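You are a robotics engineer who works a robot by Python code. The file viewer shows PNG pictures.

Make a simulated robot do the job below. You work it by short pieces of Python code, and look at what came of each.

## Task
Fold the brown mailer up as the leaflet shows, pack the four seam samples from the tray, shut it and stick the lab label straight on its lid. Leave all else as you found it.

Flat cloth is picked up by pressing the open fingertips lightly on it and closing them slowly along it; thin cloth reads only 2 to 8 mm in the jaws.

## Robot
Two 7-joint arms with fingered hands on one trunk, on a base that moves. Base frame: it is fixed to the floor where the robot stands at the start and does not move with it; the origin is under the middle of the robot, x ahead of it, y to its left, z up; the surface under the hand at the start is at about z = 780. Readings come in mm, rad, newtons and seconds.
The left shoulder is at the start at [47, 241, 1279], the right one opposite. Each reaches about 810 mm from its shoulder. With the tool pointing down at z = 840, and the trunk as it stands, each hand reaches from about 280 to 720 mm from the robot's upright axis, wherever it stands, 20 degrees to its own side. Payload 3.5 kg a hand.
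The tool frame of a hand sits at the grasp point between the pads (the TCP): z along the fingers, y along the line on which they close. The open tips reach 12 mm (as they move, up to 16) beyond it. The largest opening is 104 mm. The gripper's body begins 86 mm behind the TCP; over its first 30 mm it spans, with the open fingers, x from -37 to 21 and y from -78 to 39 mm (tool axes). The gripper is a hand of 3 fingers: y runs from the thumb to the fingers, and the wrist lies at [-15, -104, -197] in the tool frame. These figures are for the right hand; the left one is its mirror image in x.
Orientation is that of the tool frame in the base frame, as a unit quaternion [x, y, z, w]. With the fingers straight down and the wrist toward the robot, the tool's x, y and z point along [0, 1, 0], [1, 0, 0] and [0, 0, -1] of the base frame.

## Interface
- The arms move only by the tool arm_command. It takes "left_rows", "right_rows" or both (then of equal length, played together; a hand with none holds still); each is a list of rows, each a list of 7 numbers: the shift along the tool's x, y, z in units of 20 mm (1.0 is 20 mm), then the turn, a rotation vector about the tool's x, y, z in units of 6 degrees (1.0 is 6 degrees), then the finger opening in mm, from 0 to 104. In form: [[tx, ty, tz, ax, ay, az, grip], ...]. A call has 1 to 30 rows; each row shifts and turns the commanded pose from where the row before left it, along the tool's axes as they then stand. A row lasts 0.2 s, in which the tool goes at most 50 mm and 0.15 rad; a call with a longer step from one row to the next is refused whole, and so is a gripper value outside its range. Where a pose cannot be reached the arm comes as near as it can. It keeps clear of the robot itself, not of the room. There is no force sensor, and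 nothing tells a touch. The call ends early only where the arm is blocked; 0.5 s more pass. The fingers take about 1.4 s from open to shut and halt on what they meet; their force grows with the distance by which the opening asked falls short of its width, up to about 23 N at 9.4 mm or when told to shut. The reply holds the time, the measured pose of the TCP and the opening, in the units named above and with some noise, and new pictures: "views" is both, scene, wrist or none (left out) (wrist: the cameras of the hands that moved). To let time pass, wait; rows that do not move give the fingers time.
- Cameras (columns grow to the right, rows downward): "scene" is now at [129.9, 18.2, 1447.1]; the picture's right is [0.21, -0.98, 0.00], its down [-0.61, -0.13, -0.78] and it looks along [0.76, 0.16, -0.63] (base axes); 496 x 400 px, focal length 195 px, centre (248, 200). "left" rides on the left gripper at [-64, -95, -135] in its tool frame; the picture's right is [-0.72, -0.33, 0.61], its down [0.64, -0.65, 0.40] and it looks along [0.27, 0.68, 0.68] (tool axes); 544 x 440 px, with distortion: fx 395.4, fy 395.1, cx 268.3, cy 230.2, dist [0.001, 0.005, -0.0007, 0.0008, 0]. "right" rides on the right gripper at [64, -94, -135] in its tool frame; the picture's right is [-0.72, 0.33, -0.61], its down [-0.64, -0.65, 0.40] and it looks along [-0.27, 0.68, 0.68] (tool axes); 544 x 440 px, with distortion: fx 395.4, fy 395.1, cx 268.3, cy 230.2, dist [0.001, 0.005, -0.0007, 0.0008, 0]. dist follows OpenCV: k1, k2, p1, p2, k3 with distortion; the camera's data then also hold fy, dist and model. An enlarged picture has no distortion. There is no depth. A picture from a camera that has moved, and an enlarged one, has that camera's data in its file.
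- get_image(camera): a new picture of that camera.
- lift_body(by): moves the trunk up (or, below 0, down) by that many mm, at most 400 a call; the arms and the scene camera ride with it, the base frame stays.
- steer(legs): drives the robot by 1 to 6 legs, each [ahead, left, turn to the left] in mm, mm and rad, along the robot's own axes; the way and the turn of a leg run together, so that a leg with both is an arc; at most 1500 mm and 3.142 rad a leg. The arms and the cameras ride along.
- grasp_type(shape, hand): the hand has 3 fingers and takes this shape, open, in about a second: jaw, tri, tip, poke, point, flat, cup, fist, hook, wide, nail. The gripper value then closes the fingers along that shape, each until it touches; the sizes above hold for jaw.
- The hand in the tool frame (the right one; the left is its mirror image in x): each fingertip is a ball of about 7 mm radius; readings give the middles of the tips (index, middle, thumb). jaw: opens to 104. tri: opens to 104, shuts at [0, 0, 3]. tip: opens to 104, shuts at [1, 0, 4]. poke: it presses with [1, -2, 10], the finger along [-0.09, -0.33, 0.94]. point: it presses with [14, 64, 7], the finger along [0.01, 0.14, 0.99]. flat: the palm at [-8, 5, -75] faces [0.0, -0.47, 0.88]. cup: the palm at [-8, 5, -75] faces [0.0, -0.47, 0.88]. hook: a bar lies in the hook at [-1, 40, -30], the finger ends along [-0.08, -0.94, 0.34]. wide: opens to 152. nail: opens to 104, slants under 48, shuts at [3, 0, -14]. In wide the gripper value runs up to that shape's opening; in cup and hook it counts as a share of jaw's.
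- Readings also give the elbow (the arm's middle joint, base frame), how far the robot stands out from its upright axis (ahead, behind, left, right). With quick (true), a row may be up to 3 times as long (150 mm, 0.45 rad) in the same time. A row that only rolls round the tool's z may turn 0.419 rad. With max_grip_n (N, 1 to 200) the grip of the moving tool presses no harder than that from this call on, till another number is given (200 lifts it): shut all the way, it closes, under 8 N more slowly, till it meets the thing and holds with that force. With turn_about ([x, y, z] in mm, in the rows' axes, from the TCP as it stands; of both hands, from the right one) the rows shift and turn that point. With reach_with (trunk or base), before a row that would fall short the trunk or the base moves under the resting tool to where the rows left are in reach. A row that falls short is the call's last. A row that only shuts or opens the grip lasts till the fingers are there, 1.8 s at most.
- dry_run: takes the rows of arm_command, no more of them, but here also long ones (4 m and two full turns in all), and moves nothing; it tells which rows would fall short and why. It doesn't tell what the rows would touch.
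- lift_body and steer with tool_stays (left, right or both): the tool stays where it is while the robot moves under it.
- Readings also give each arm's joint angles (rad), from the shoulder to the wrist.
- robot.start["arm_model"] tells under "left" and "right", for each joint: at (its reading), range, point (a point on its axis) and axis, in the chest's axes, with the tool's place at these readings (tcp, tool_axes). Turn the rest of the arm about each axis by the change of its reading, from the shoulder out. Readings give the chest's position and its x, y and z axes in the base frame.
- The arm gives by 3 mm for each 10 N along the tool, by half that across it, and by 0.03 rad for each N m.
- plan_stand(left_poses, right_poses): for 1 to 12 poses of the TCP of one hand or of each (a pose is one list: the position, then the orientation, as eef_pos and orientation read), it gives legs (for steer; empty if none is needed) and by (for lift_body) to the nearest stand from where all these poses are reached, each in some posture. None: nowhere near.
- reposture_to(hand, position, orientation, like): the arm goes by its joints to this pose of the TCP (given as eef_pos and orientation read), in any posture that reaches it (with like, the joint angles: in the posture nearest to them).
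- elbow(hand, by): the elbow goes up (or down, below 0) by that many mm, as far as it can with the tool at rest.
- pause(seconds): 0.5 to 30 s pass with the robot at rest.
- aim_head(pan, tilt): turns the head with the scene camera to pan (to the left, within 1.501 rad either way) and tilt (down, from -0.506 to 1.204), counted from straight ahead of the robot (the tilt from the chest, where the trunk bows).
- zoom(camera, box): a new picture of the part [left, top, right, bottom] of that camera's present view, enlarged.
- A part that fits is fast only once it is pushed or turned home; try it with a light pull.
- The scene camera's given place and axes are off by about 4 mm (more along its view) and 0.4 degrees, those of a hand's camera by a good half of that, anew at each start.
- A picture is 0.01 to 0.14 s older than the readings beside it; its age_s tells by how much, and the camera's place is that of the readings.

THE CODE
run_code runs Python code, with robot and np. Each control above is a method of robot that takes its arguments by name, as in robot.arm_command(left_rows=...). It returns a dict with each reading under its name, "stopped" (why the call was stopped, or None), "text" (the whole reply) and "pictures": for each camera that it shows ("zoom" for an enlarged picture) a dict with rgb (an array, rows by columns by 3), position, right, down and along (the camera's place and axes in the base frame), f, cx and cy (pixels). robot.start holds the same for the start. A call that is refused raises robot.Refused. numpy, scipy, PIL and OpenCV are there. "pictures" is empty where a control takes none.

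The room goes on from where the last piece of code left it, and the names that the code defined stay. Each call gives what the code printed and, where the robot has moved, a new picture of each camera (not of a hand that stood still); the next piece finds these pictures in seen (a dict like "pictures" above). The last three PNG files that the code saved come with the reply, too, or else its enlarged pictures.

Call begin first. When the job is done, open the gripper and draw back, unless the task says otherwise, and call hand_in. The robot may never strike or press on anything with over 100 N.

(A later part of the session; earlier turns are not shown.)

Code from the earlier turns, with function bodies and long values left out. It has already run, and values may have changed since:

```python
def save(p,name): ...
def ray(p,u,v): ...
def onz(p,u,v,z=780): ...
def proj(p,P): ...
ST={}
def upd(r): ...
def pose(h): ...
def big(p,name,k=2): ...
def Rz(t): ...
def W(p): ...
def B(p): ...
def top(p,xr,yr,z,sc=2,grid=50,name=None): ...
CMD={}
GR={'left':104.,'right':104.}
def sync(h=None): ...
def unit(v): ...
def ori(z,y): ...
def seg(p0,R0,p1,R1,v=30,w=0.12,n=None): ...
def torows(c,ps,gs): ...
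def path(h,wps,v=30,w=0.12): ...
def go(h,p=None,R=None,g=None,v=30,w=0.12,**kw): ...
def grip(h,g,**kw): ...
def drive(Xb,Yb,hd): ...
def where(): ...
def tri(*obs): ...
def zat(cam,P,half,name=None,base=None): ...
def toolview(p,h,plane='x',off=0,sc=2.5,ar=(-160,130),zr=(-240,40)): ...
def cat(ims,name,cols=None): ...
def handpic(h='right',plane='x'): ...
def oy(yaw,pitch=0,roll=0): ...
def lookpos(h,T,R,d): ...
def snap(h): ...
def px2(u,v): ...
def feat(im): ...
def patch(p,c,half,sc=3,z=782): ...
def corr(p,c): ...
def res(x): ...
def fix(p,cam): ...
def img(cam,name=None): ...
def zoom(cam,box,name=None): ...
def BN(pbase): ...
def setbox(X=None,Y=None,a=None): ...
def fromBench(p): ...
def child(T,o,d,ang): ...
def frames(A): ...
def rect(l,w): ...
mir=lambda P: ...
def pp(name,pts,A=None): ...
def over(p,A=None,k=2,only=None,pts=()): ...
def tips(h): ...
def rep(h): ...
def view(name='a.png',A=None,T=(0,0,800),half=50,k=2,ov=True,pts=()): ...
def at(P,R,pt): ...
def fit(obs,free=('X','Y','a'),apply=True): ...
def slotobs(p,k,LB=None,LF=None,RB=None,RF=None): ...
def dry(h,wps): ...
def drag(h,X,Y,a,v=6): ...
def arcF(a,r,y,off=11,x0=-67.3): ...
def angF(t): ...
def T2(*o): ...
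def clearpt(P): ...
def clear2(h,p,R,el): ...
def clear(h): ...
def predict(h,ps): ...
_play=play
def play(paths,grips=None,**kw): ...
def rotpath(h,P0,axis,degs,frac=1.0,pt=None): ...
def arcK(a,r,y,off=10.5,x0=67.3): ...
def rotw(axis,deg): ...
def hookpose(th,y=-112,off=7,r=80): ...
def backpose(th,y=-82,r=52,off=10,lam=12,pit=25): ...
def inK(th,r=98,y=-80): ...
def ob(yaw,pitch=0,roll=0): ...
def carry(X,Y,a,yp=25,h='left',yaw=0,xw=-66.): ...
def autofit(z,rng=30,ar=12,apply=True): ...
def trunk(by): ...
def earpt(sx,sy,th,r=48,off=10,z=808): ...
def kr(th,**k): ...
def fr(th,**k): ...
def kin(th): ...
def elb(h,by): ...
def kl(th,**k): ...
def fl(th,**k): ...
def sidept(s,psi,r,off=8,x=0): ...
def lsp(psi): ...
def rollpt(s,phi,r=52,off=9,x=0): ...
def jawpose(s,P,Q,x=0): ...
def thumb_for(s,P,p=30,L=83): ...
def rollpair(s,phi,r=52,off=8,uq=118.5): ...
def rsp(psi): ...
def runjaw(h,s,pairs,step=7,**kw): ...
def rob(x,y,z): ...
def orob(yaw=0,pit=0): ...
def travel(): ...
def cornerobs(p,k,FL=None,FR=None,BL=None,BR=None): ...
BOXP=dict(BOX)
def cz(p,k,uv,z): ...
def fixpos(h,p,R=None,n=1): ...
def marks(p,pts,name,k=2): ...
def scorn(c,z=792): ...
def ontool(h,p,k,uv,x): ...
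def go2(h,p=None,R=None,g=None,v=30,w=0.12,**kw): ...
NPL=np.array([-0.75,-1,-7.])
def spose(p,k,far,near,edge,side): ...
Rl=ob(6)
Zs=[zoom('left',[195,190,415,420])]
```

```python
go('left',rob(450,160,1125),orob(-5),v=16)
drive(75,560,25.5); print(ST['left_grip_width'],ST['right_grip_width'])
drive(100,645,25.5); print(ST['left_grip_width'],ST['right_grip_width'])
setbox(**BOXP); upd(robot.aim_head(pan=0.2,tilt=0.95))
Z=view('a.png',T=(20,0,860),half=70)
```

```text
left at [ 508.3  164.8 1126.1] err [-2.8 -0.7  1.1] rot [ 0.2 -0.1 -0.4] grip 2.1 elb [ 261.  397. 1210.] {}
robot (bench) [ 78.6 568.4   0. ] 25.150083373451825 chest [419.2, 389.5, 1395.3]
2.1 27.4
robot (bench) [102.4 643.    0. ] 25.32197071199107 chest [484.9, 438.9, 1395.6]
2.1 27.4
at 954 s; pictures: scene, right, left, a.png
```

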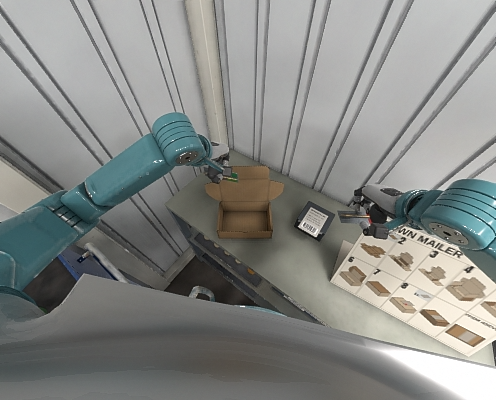

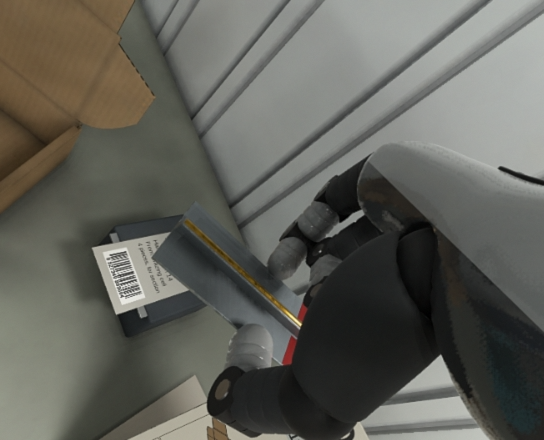

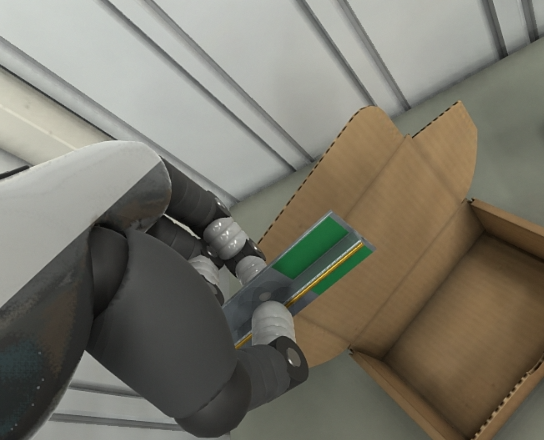

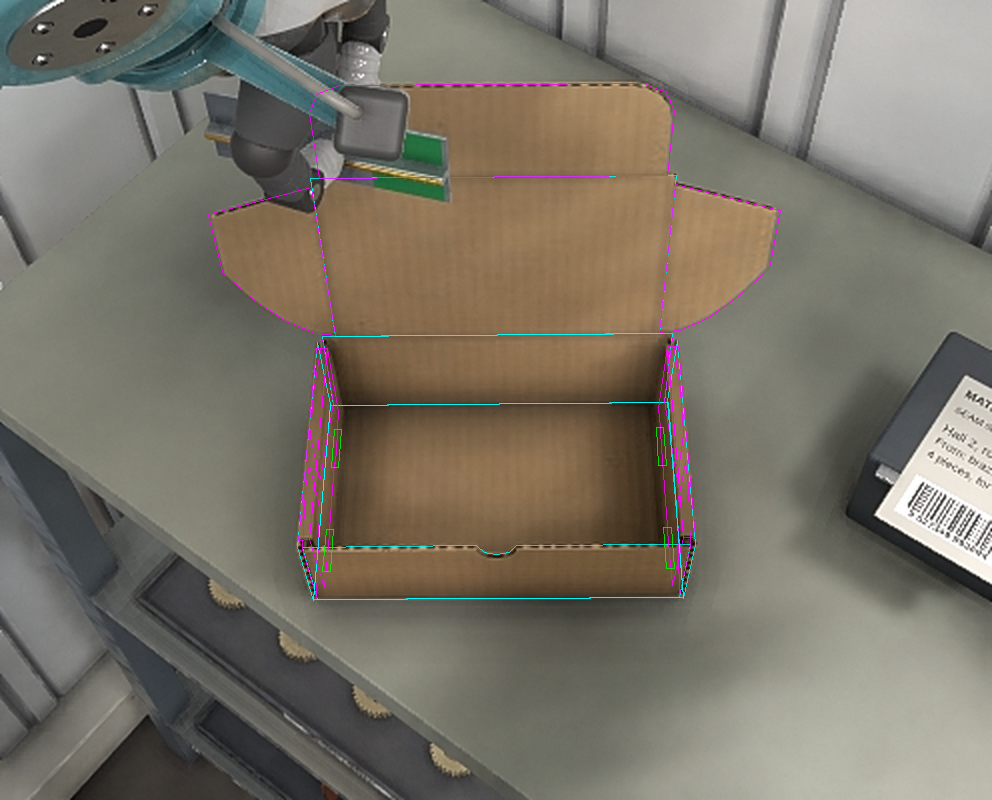

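```python
print(B(pose('left')[0]),B(pose('right')[0]))
play({'left':path('left',[((-90,190,1100),oy(-20))],v=16),'right':path('right',[((-60,-110,1100),oy(20))],v=16)})
trunk(-110)
for yw in (45,70,90):
    print(yw,end=' '); dry('right',[((0,30,1000),oy(yw)),((5,45,790),oy(yw))]); print(predict('right',path('right',[((0,30,1000),oy(yw)),((5,45,790),oy(yw))])))
for yw in (-45,-70,-90):
    print(yw,end=' '); dry('left',[((0,0,1000),oy(yw)),((5,-40,800),oy(yw))])
```

```text
[ -33.3   60.5 1125.9] [-175.9 -279.1 1125.7]
left at [ -92.6  190.3 1100.3] err [-2.6  0.3  0.3] rot [ 0.1 -0.1  0.1] grip 2.1 elb [ -55. 1146. 1290.] {}
right at [ -59.7 -109.7 1099.4] err [ 0.3  0.3 -0.6] rot [-0.3  0.2  0. ] grip 27.4 elb [ 456.  473. 1197.] {}
left at [ -92.6  190.2 1099.8] err [-2.6  0.2 -0.2] rot [ 0.1 -0.1  0.1] grip 2.4 elb [ -43. 1158. 1259.] {}
right at [ -59.8 -109.4 1099.8] err [ 0.2  0.6 -0.2] rot [-0.3  0.2  0. ] grip 27.3 elb [ 476.  491. 1158.] {}
robot (bench) [102.4 643.3   0. ] 25.32197071199107 chest [492.7, 437.1, 1333.6]
45 right hand would fall short: row 2 (row 2: joint 2 at its end (1 is at the shoulder); short by 51.0 mm and 0.0 rad; the last pose is in reach with the trunk moved by -150.0 mm; with reach_with the robot looks for a place from which the rows are in reach)
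{'cab': np.float64(291.86400807693326), 'leaf': np.float64(144.71261680775402), 'wall': np.float64(305.9275859222498), 'disp': np.float64(166.53948455946752), 'bench': np.float64(76.0)}
70 right hand would fall short: row 2 (row 2: joint 2 at its end (1 is at the shoulder); short by 102.0 mm and 0.0 rad; the last pose is in reach with the trunk moved by -200.0 mm; with reach_with the robot looks for a place from which the rows are in reach)
{'cab': np.float64(337.46192851953236), 'leaf': np.float64(144.44177360067303), 'wall': np.float64(273.6074055924248), 'disp': np.float64(147.5528904803654), 'bench': np.float64(76.0)}
90 right hand would fall short: row 2 (row 2: joint 2 at its end (1 is at the shoulder); short by 180.0 mm and 0.0 rad; the last pose is in reach with the trunk moved by -250.0 mm; with reach_with the robot looks for a place from which the rows are in reach)
{'cab': np.float64(352.5295712188341), 'leaf': np.float64(144.22676872507122), 'wall': np.float64(243.7955783869878), 'disp': np.float64(149.11950144376573), 'bench': np.float64(76.0)}
-45 every row is in reach
-70 every row is in reach
-90 every row is in reach
at 960 s; pictures: scene, right, left
```

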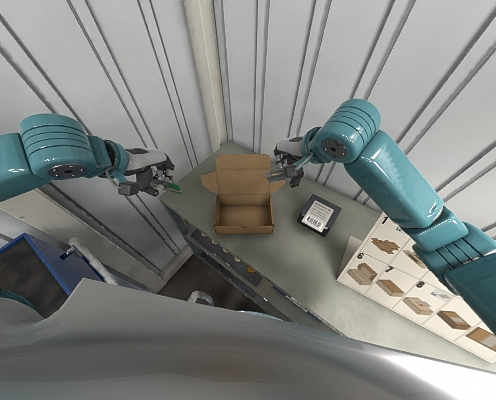

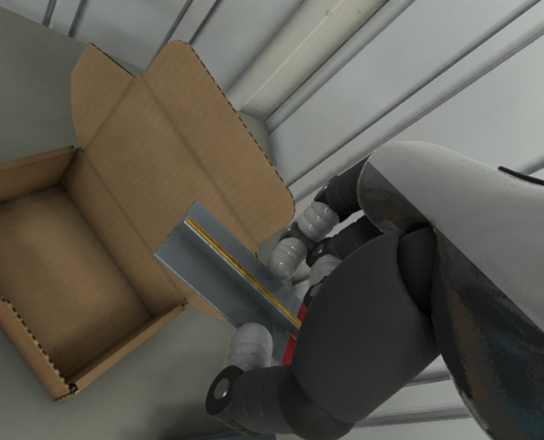

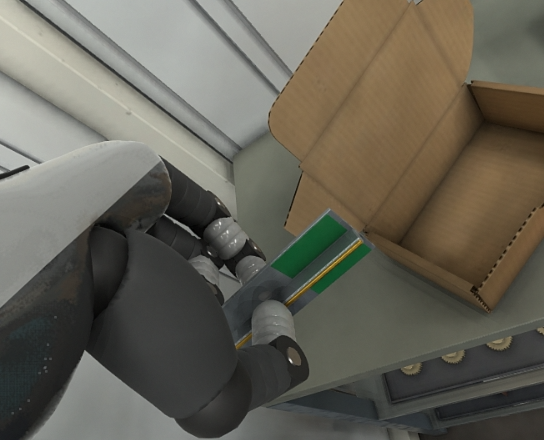

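```python
play({'right':path('right',[((-90,-190,1080),oy(10))],v=18)})
play({'left':path('left',[((-20,10,1075),oy(-5)),((0,0,900),oy(0))],v=18)})
Z=zoom('left',[290,180,400,269]); big(Z,'z.png',2)
for xx in (-48,-51,-54):
    A=ontool('left',img('left'),1,(331.5,212),xx); Bq=ontool('left',img('left'),1,(376,250),xx); print(A,Bq,np.linalg.norm(A-Bq))
```

```text
right at [ -88.6 -188.5 1080. ] err [1.4 1.5 0. ] rot [-0.2  0.1  0. ] grip 27.4 elb [ 467.  418. 1142.] {}
left at [ -4.6  -2.4 899.7] err [-4.6 -2.4 -0.3] rot [0.  0.  0.6] grip 2.4 elb [ 154. 1026. 1101.] {}
[-48.    1.9 -23. ] [-48.    3.4  17.6] 40.627699910282885
[-51.  -14.4 -41.6] [-51.  -13.2  -7.8] 33.821295066865794
[-54.  -30.6 -60.2] [-54.  -29.7 -33.2] 27.014995835646545
at 966 s; pictures: scene, right, left, z.png
```

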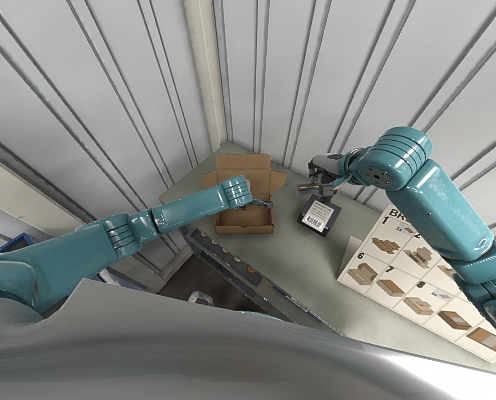

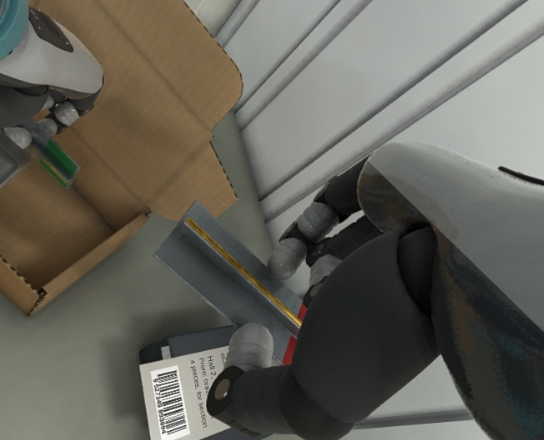

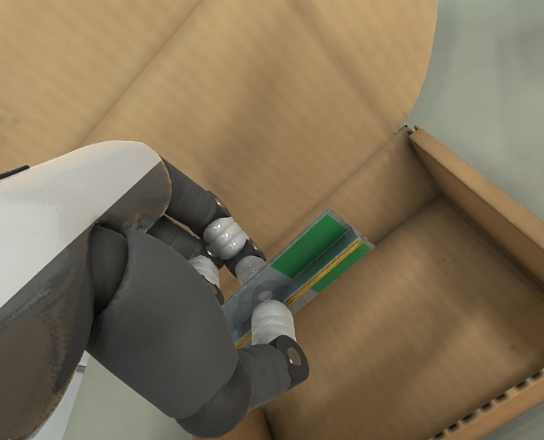

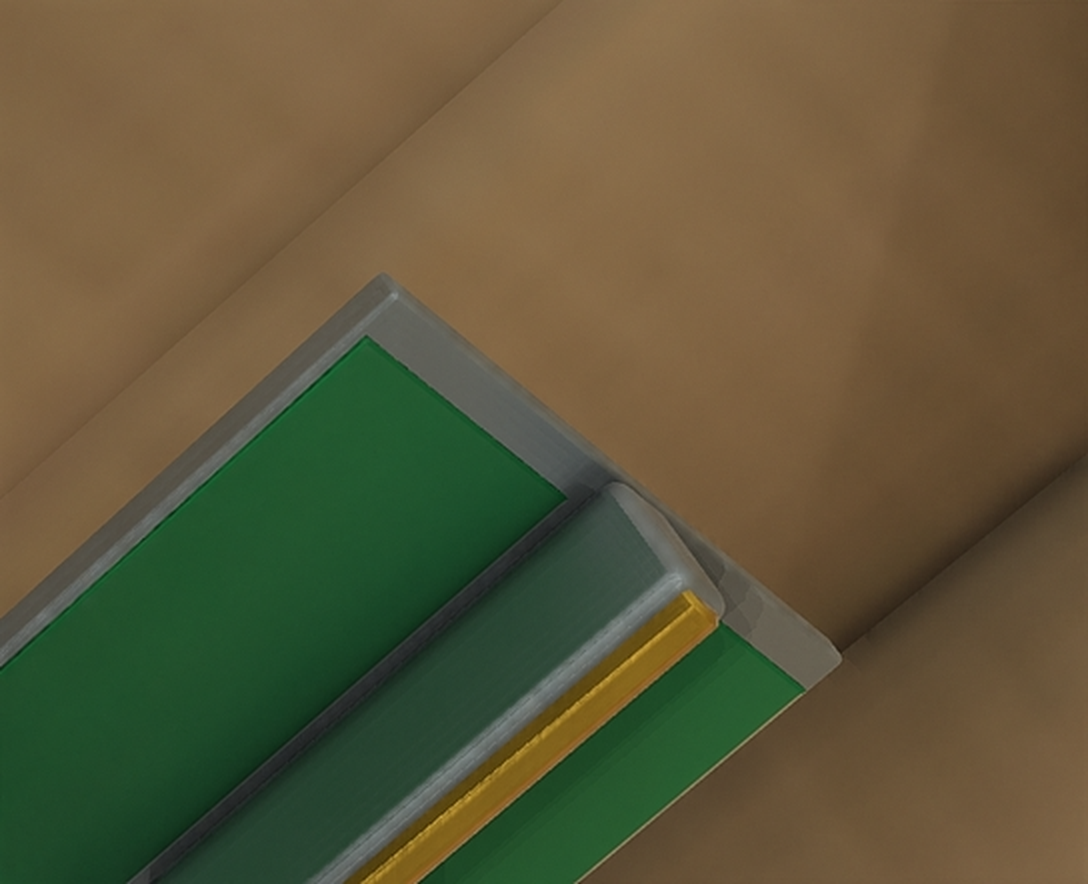

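```python
trunk(-70); sync()
Rg=oy(0,12); EP=np.array([0,0,7.])
go('left',at((17,0,860),Rg,EP),Rg,v=12)
sync('left')
go2('left',at((17,0,800),Rg,EP),Rg,v=8)
Z=zoom('left',[190,150,470,376]); big(Z,'z.png',2)
Zr=zoom('right',[0,50,200,212]); save(Zr,'zr.png')
```

```text
left at [ -3.4  -3.1 899.9] err [-3.4 -3.1 -0.1] rot [0.  0.  0.1] grip 2.4 elb [ 169. 1046. 1041.] {}
right at [ -88.9 -190.3 1081.8] err [ 1.1 -0.3  1.8] rot [-0.2  0.1  0. ] grip 27.5 elb [ 507.  449. 1101.] {}
robot (bench) [102.5 643.4   0. ] 25.32197071199107 chest [506.7, 433.2, 1260.3]
left at [ 15.    1.3 868.2] err [-0.5  1.3  1.4] rot [ 0.2 -0.   0.2] grip 2.4 elb [ 149. 1043. 1027.] {}
left at [ 15.9   0.  806.2] err [ 0.3  0.  -0.6] rot [-0.3  0.1  0.2] grip 2.4 elb [ 145. 1026. 1012.] {'cab': 41}
at 971 s; pictures: scene, left, z.png, zr.png
```

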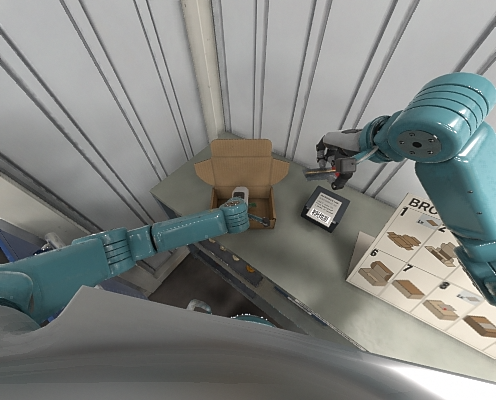

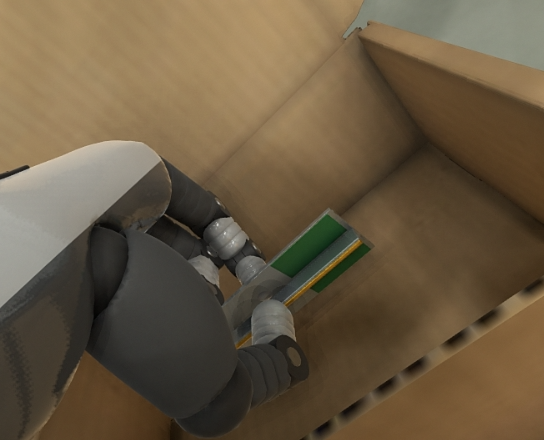

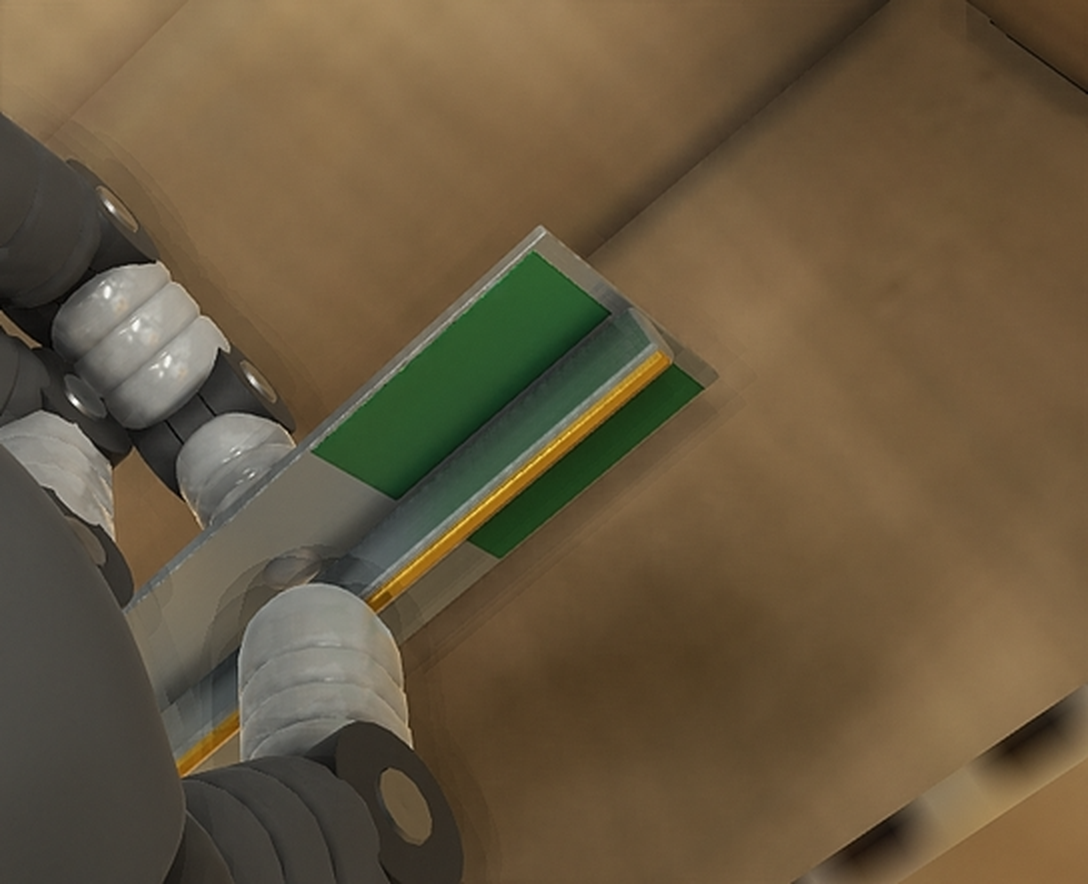

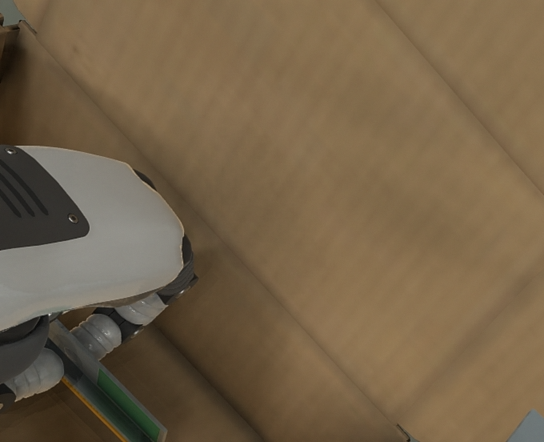

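```python
elb('left',45)
go2('left',at((16,0,784.5),Rg,EP),Rg,v=4)
_play({'left':[CMD['left']]},{'left':46},max_grip_n=200)
H=img('left'); big(H,'h.png',2)
```

```text
left at [ 15.8  -1.3 807.5] err [ 0.3 -1.3  0.7] rot [-0.4  0.1 -0. ] grip 2.4 elb [ 178. 1059. 1056.] {}
left at [ 14.6  -0.5 790.1] err [ 0.  -0.5 -1.2] rot [-0.3  0.1 -0. ] grip 2.0 elb [ 180. 1054. 1051.] {}
left at [ 14.6  -0.2 790.3] err [ 0.  -0.2 -1. ] rot [-0.3  0.1 -0. ] grip 44.7 elb [ 180. 1054. 1051.] {}
at 975 s; pictures: scene, left, h.png
```

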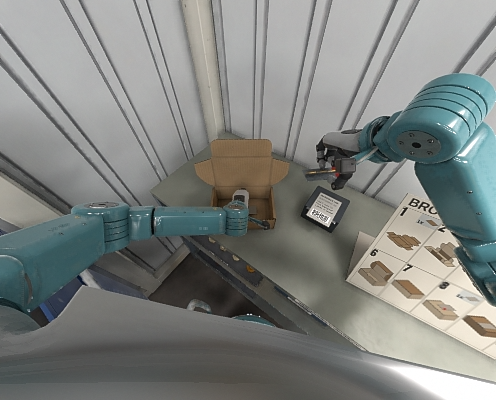

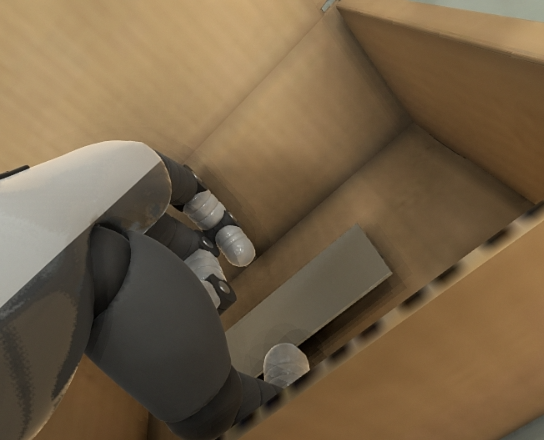

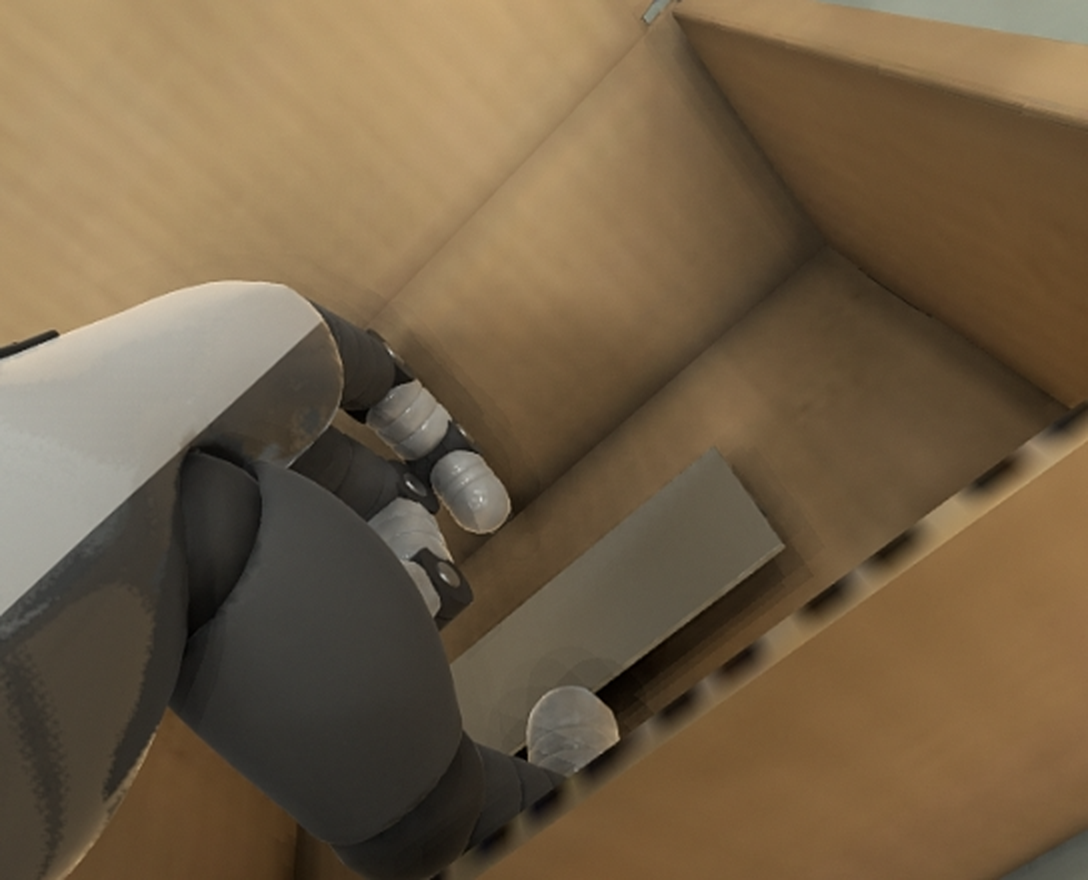

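```python
print(cz(H,2,(717,447),785),cz(H,2,(450,664),785),[cz(H,2,(784,548),z) for z in (795,798)],tips('left'))
print(cz(H,2,(828,245),782.5))
```

```text
[ 30.4 -49.9 785. ] [ 31.2  36.7 785. ] [array([-13.6, -50.8, 795. ]), array([-16.2, -51.2, 798. ])] [[ 41.1  -1.2 810.6]
 [ -0.    7.7 836.4]
 [-17.9  -0.5 797.8]]
[  65.7 -100.   782.5]
at 975 s; pictures: none, as the robot has not moved
```

```python
go2('left',(12,0,786),Rg,v=3)
ps=path('left',[((14,0,784.5),Rg),((26,0,782),Rg)],v=2)
_play({'left':ps},{'left':list(np.linspace(42,6,len(ps)))},max_grip_n=5); print(tips('left'))
H=img('left'); big(H,'h.png',2)
```

```text
left at [ 12.5  -0.8 786. ] err [ 0.5 -0.8  0. ] rot [-0.3  0.1 -0. ] grip 44.4 elb [ 177. 1050. 1050.] {}
left at [ 25.1  -0.6 781.4] err [-0.9 -0.6 -0.6] rot [-0.3  0.1 -0. ] grip 12.3 elb [ 182. 1051. 1051.] {}
[[ 30.7  -4.6 797.8]
 [ 10.3   8.2 830.3]
 [  6.5  -3.  793.4]]
at 978 s; pictures: scene, left, h.png
```

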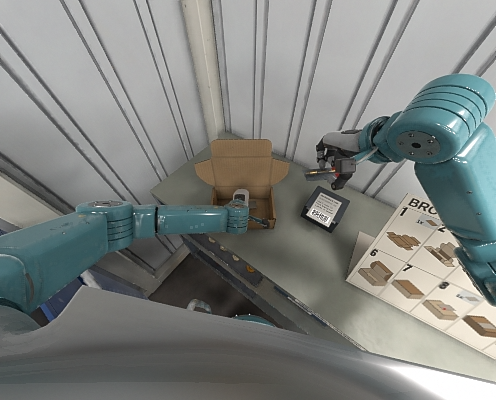

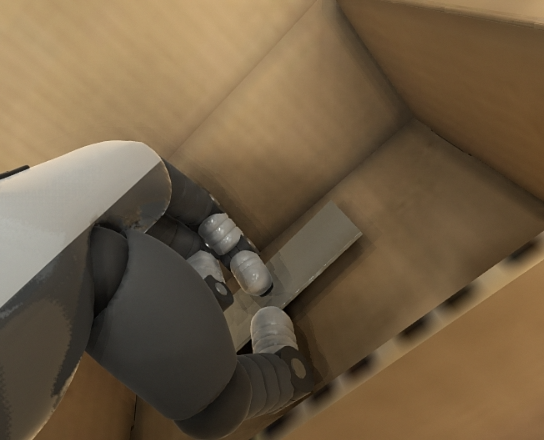

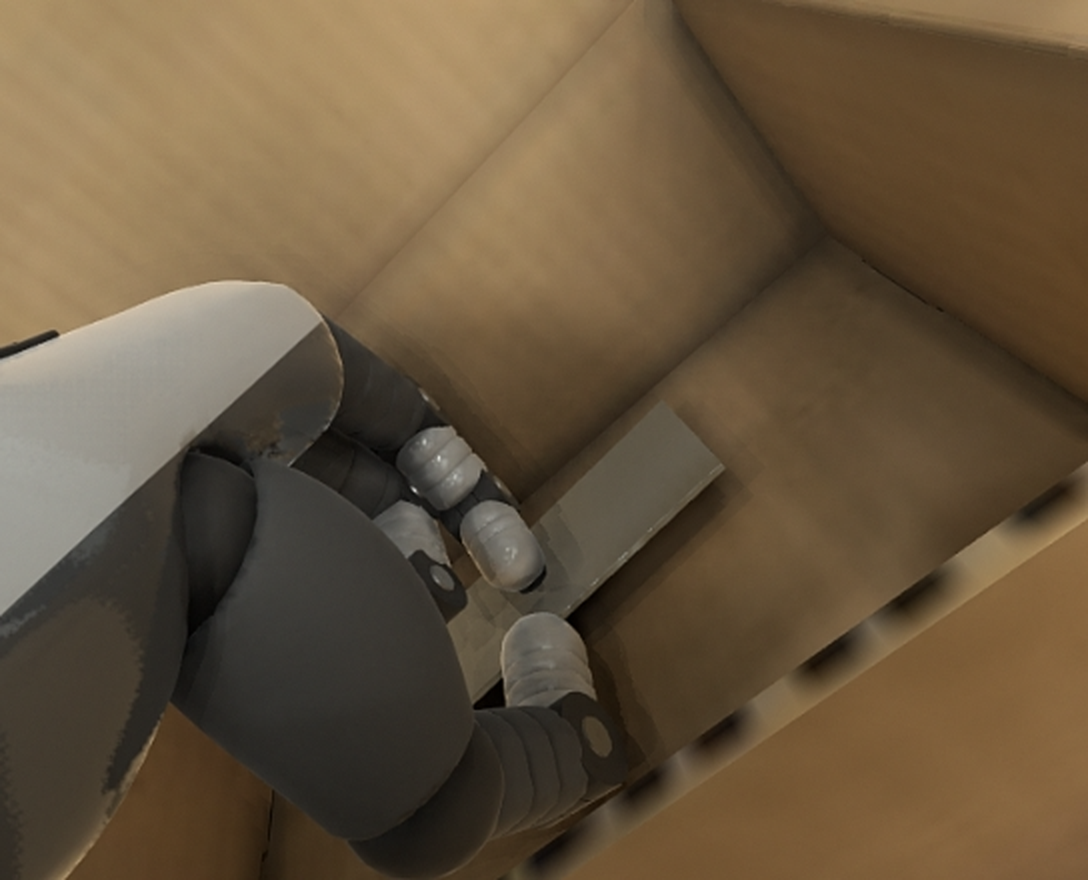

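```python
go2('left',(16,0,786),Rg,v=4,g=24)
go2('left',(10,0,880),Rg,v=14)
play({'left':path('left',[((-20,20,1000),oy(-5)),((-90,190,1040),oy(-20))],v=25)})
Z=view('a.png',T=(0,0,800),half=40,ov=False)
print(dry('right',[((-30,-60,1050),oy(5)),((-5,0,900),oy(0)),((-5,0,779),oy(0))]))
```

```text
left at [ 15.   -1.3 786.9] err [-1.  -1.3  0.9] rot [-0.2 -0.   0.1] grip 23.6 elb [ 175. 1052. 1054.] {}
left at [  8.   -1.4 880.3] err [-2.  -1.4  0.3] rot [-0.2 -0.   0.1] grip 23.6 elb [ 183. 1080. 1078.] {}
Traceback (most recent call last):
  File "code156", line 3, in <module>
    play({'left':path('left',[((-20,20,1000),oy(-5)),((-90,190,1040),oy(-20))],v=25)})
    ~~~~^^^^^^^^^^^^^^^^^^^^^^^^^^^^^^^^^^^^^^^^^^^^^^^^^^^^^^^^^^^^^^^^^^^^^^^^^^^^^^
  File "code57", line 34, in play
    return _play(paths,grips,**kw)
  File "code26", line 14, in play
    if 'fall short' in t: raise RuntimeError('DRY: '+t[:600])
                          ^^^^^^^^^^^^^^^^^^^^^^^^^^^^^^^^^^^
RuntimeError: DRY: left hand would fall short: row 13, 14 (row 13: joint 4 at its end (1 is at the shoulder); short by 12.0 mm and 0.017 rad; the last pose is in reach with the trunk moved by 50.0 mm; with reach_with the robot looks for a place from which the rows are in reach)
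left fingertips at the last pose, as now bent (base frame): [[910.0, 619.0, 1054.0], [893.0, 639.0, 1087.0], [874.0, 634.0, 1054.0]]
at 981 s; pictures: scene, left
```

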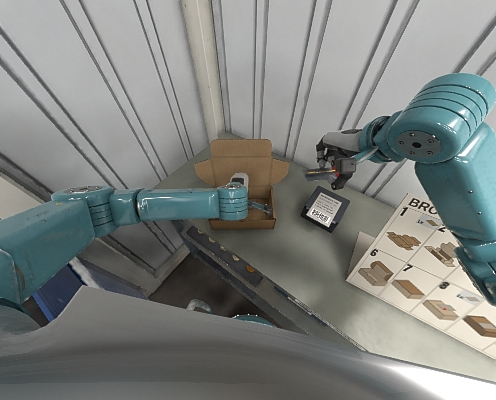

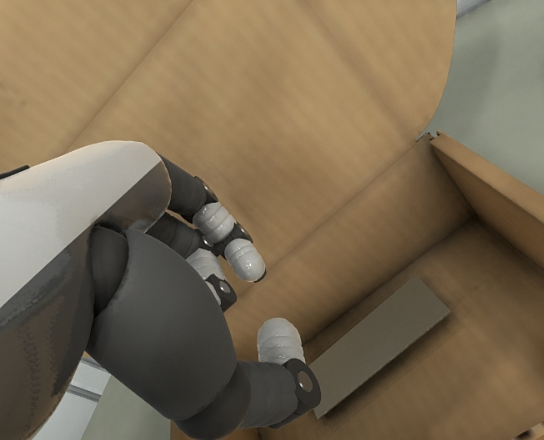

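```python
play({'left':path('left',[((-10,20,970),oy(-5)),((-20,230,1000),oy(-20))],v=25)})
Z=view('a.png',T=(0,0,800),half=40,ov=False)
print(dry('right',[((-30,-60,1050),oy(5)),((-5,0,900),oy(0)),((-5,0,779),oy(0))]))
print(cz(Z,2,(400,400),790))
```

```text
Traceback (most recent call last):
  File "code157", line 1, in <module>
    play({'left':path('left',[((-10,20,970),oy(-5)),((-20,230,1000),oy(-20))],v=25)})
    ~~~~^^^^^^^^^^^^^^^^^^^^^^^^^^^^^^^^^^^^^^^^^^^^^^^^^^^^^^^^^^^^^^^^^^^^^^^^^^^^^
  File "code57", line 33, in play
    if bad: raise RuntimeError('CLEAR %s %s'%(h,bad))
            ^^^^^^^^^^^^^^^^^^^^^^^^^^^^^^^^^^^^^^^^^
RuntimeError: CLEAR left {'cab': 9}
at 981 s; pictures: none, as the robot has not moved
```

```python
go('left',(-10,20,970),oy(-5),v=20); elb('left',60)
go('left',(-20,210,1010),oy(-20),v=25)
Z=view('a.png',T=(0,0,800),half=40,ov=False)
print(dry('right',[((-30,-60,1050),oy(5)),((-5,0,900),oy(0)),((-5,0,779),oy(0))]))
```

```text
left at [ -9.6  19.9 969.7] err [ 0.4 -0.1 -0.3] rot [-0.2  0.2 -0.2] grip 23.6 elb [ 181. 1115. 1130.] {}
left at [-10.   20.9 970.5] err [0.  0.9 0.5] rot [-0.3  0.3 -0.2] grip 23.6 elb [ 199. 1133. 1193.] {}
left at [ -19.1  209.1 1010.2] err [ 0.9 -0.9  0.2] rot [-0.5  0.1 -0.1] grip 23.6 elb [ -16. 1178. 1243.] {}
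every row is in reach
True
at 985 s; pictures: scene, left, a.png
```

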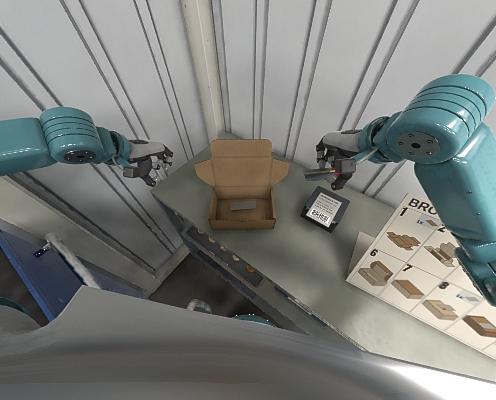

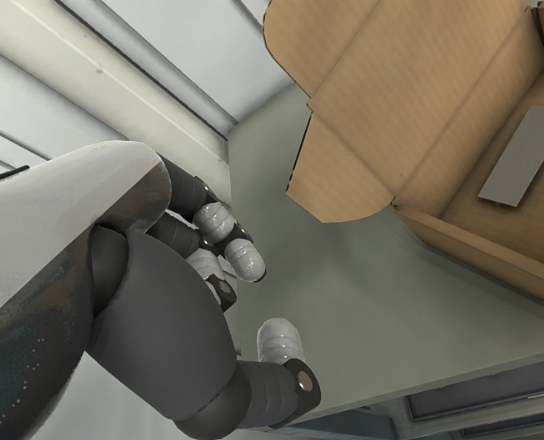

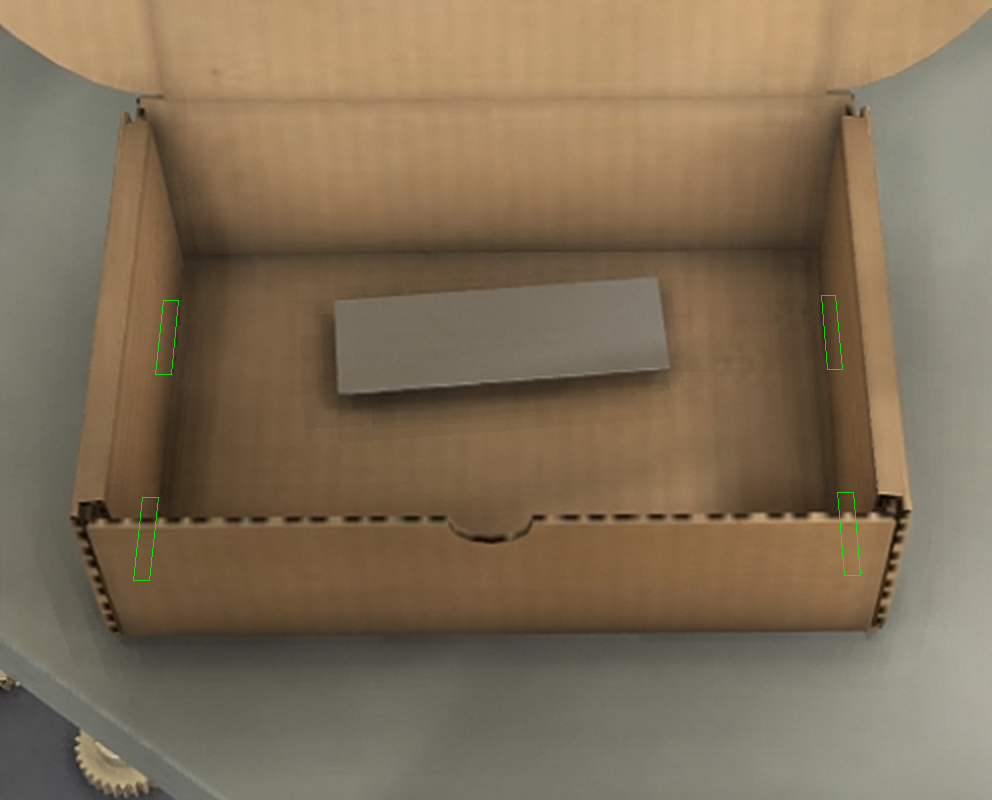

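```python
upd(robot.grasp_type(shape='jaw',hand='left')); GR['left']=104; sync('left')
grip('left',0,max_grip_n=10)
Rp=oy(-80)
play({'left':path('left',[((-22,30,960),Rp),((-22,6,880),Rp)],v=25)}); sync('left')
go('left',(-22,6,797),Rp,v=12)
go('left',(12,6,797),Rp,v=5)
play({'left':path('left',[((2,6,800),Rp),((-10,20,960),Rp)],v=18)})
go('left',(-20,210,1010),oy(-30),v=25)
Z=view('a.png',T=(0,0,800),half=40,ov=False)
```

```text
left at [ -19.2  209.  1010.1] err [0. 0. 0.] rot [0. 0. 0.] grip 0.3 elb [ -14. 1178. 1242.] {}
left at [-24.5   5.5 880.1] err [-2.5 -0.5  0.1] rot [-0.1 -0.2  0. ] grip 0.3 elb [ 170. 1144. 1172.] {}
left at [-22.2   7.  796.6] err [-0.2  1.  -0.4] rot [-0.1 -0.2  0. ] grip 0.3 elb [ 182. 1121. 1131.] {}
left at [ 12.1   6.7 796.8] err [ 0.1  0.7 -0.2] rot [-0.1 -0.2  0. ] grip 0.3 elb [ 196. 1104. 1122.] {}
left at [ -9.6  21.8 960.7] err [0.4 1.8 0.7] rot [-0.1 -0.2  0. ] grip 0.3 elb [ 157. 1159. 1215.] {}
left at [ -20.7  211.8 1010. ] err [-0.7  1.8  0. ] rot [0.  0.  0.1] grip 0.3 elb [ -23. 1177. 1250.] {}
at 1002 s; pictures: scene, left, a.png
```

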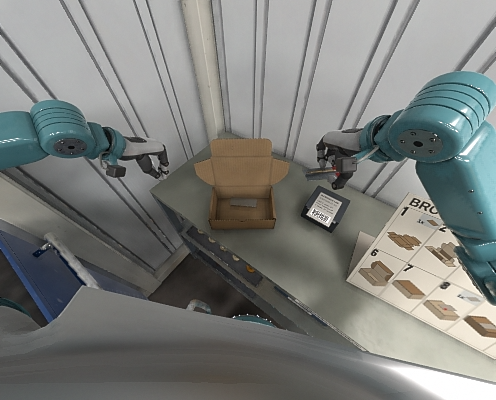

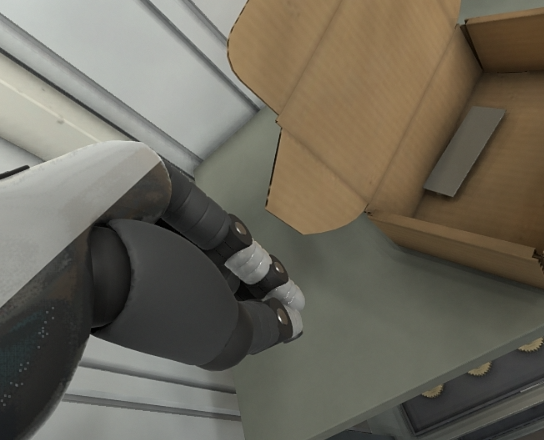

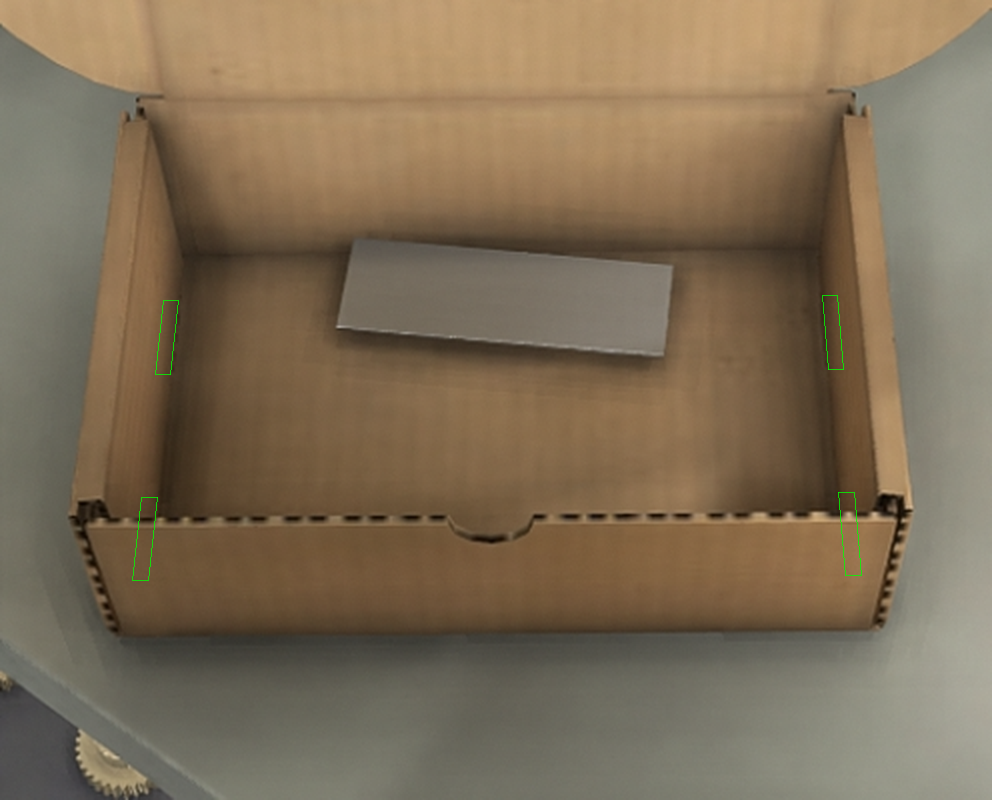

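```python
play({'right':path('right',[((-30,-40,1030),oy(5)),((-2,12,900),oy(-3))],v=18)}); sync('right')
go('right',(-2,12,800),oy(-3),v=10)
go2('right',(-2,12,781),oy(-3),v=4)
_play({'right':[CMD['right']]},{'right':41},max_grip_n=200)
H=img('right'); big(H,'h.png',2)
```

```text
right at [ -1.6  14.9 899.3] err [ 0.4  2.9 -0.7] rot [ 0.1 -0.2 -0. ] grip 24.6 elb [ 456.  618. 1120.] {}
right at [ -3.4  10.4 799.3] err [-1.4 -1.6 -0.7] rot [ 0.   0.3 -0. ] grip 24.6 elb [ 423.  622. 1084.] {}
right at [ -3.3   9.6 780.5] err [-1.3 -2.4 -0.5] rot [-0.1  0.4 -0. ] grip 24.6 elb [ 413.  625. 1077.] {}
right at [ -3.4   9.9 780.7] err [-1.4 -2.1 -0.3] rot [-0.1  0.4 -0. ] grip 41.5 elb [ 413.  625. 1077.] {}
at 1010 s; pictures: scene, right, h.png
```

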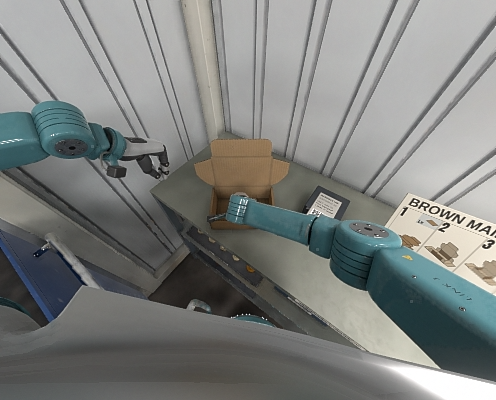

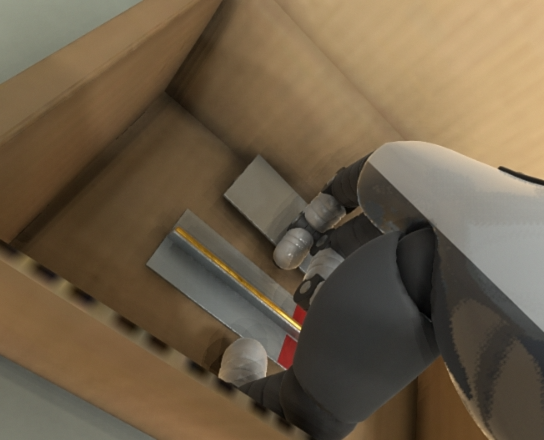

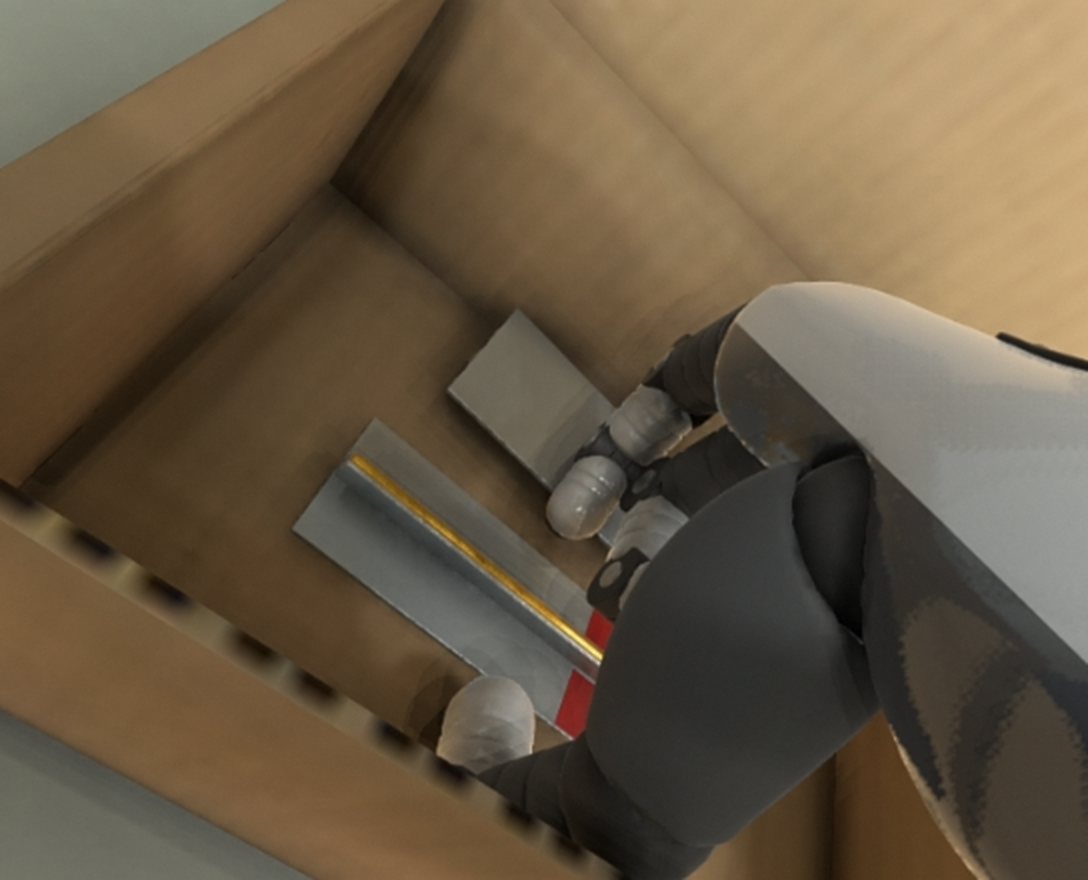

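```python
go2('right',(0,10,796),oy(-3),v=6)
go('right',(2,10,900),oy(-3),v=14,g=30)
play({'right':path('right',[((-30,-40,1030),oy(5)),((-70,-150,1070),oy(10))],v=25)})
Z=view('a.png',T=(0,0,800),half=40)
upd(robot.lift_body(by=130)); sync(); where()
travel()
drive(75,560,25.5); drive(75,560,2); drive(68,-11,2)
setbox(0,0,0); upd(robot.aim_head(pan=0,tilt=0.95))
```

```text
right at [ -1.    9.2 794.9] err [-1.  -0.8 -1.1] rot [-0.1  0.4 -0. ] grip 41.6 elb [ 419.  622. 1083.] {}
right at [  0.7   7.3 899.4] err [-1.3 -2.7 -0.6] rot [-0.1  0.4 -0. ] grip 31.0 elb [ 462.  613. 1123.] {}
right at [ -73.7 -153.8 1068.5] err [-3.7 -3.8 -1.5] rot [-0.2  0.3 -0.1] grip 31.0 elb [ 541.  436. 1194.] {}
robot (bench) [102.5 643.4   0. ] 25.32197071199107 chest [484.9, 438.9, 1392.4]
left at [ -82.6  137.4 1124.5] err [-2.2 -0.3 -0.5] rot [-0.2  0.  -0.2] grip 0.3 elb [  22. 1162. 1301.] {}
right at [-167.3 -282.1 1126.3] err [0.3 1.3 1.3] rot [-0.3 -0.2 -0.3] grip 31.0 elb [ 450.  281. 1252.] {}
robot (bench) [ 71.6 560.8   0. ] 25.608449609556484 chest [411.6, 389.0, 1392.7]
robot (bench) [ 72.9 556.8   0. ] 1.7161095526011512 chest [413.6, 382.9, 1392.7]
robot (bench) [71.8 -8.   0. ] 2.3463631272450574 chest [58.4, -57.5, 1391.8]
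at 1029 s; pictures: scene, right, left, a.png
```

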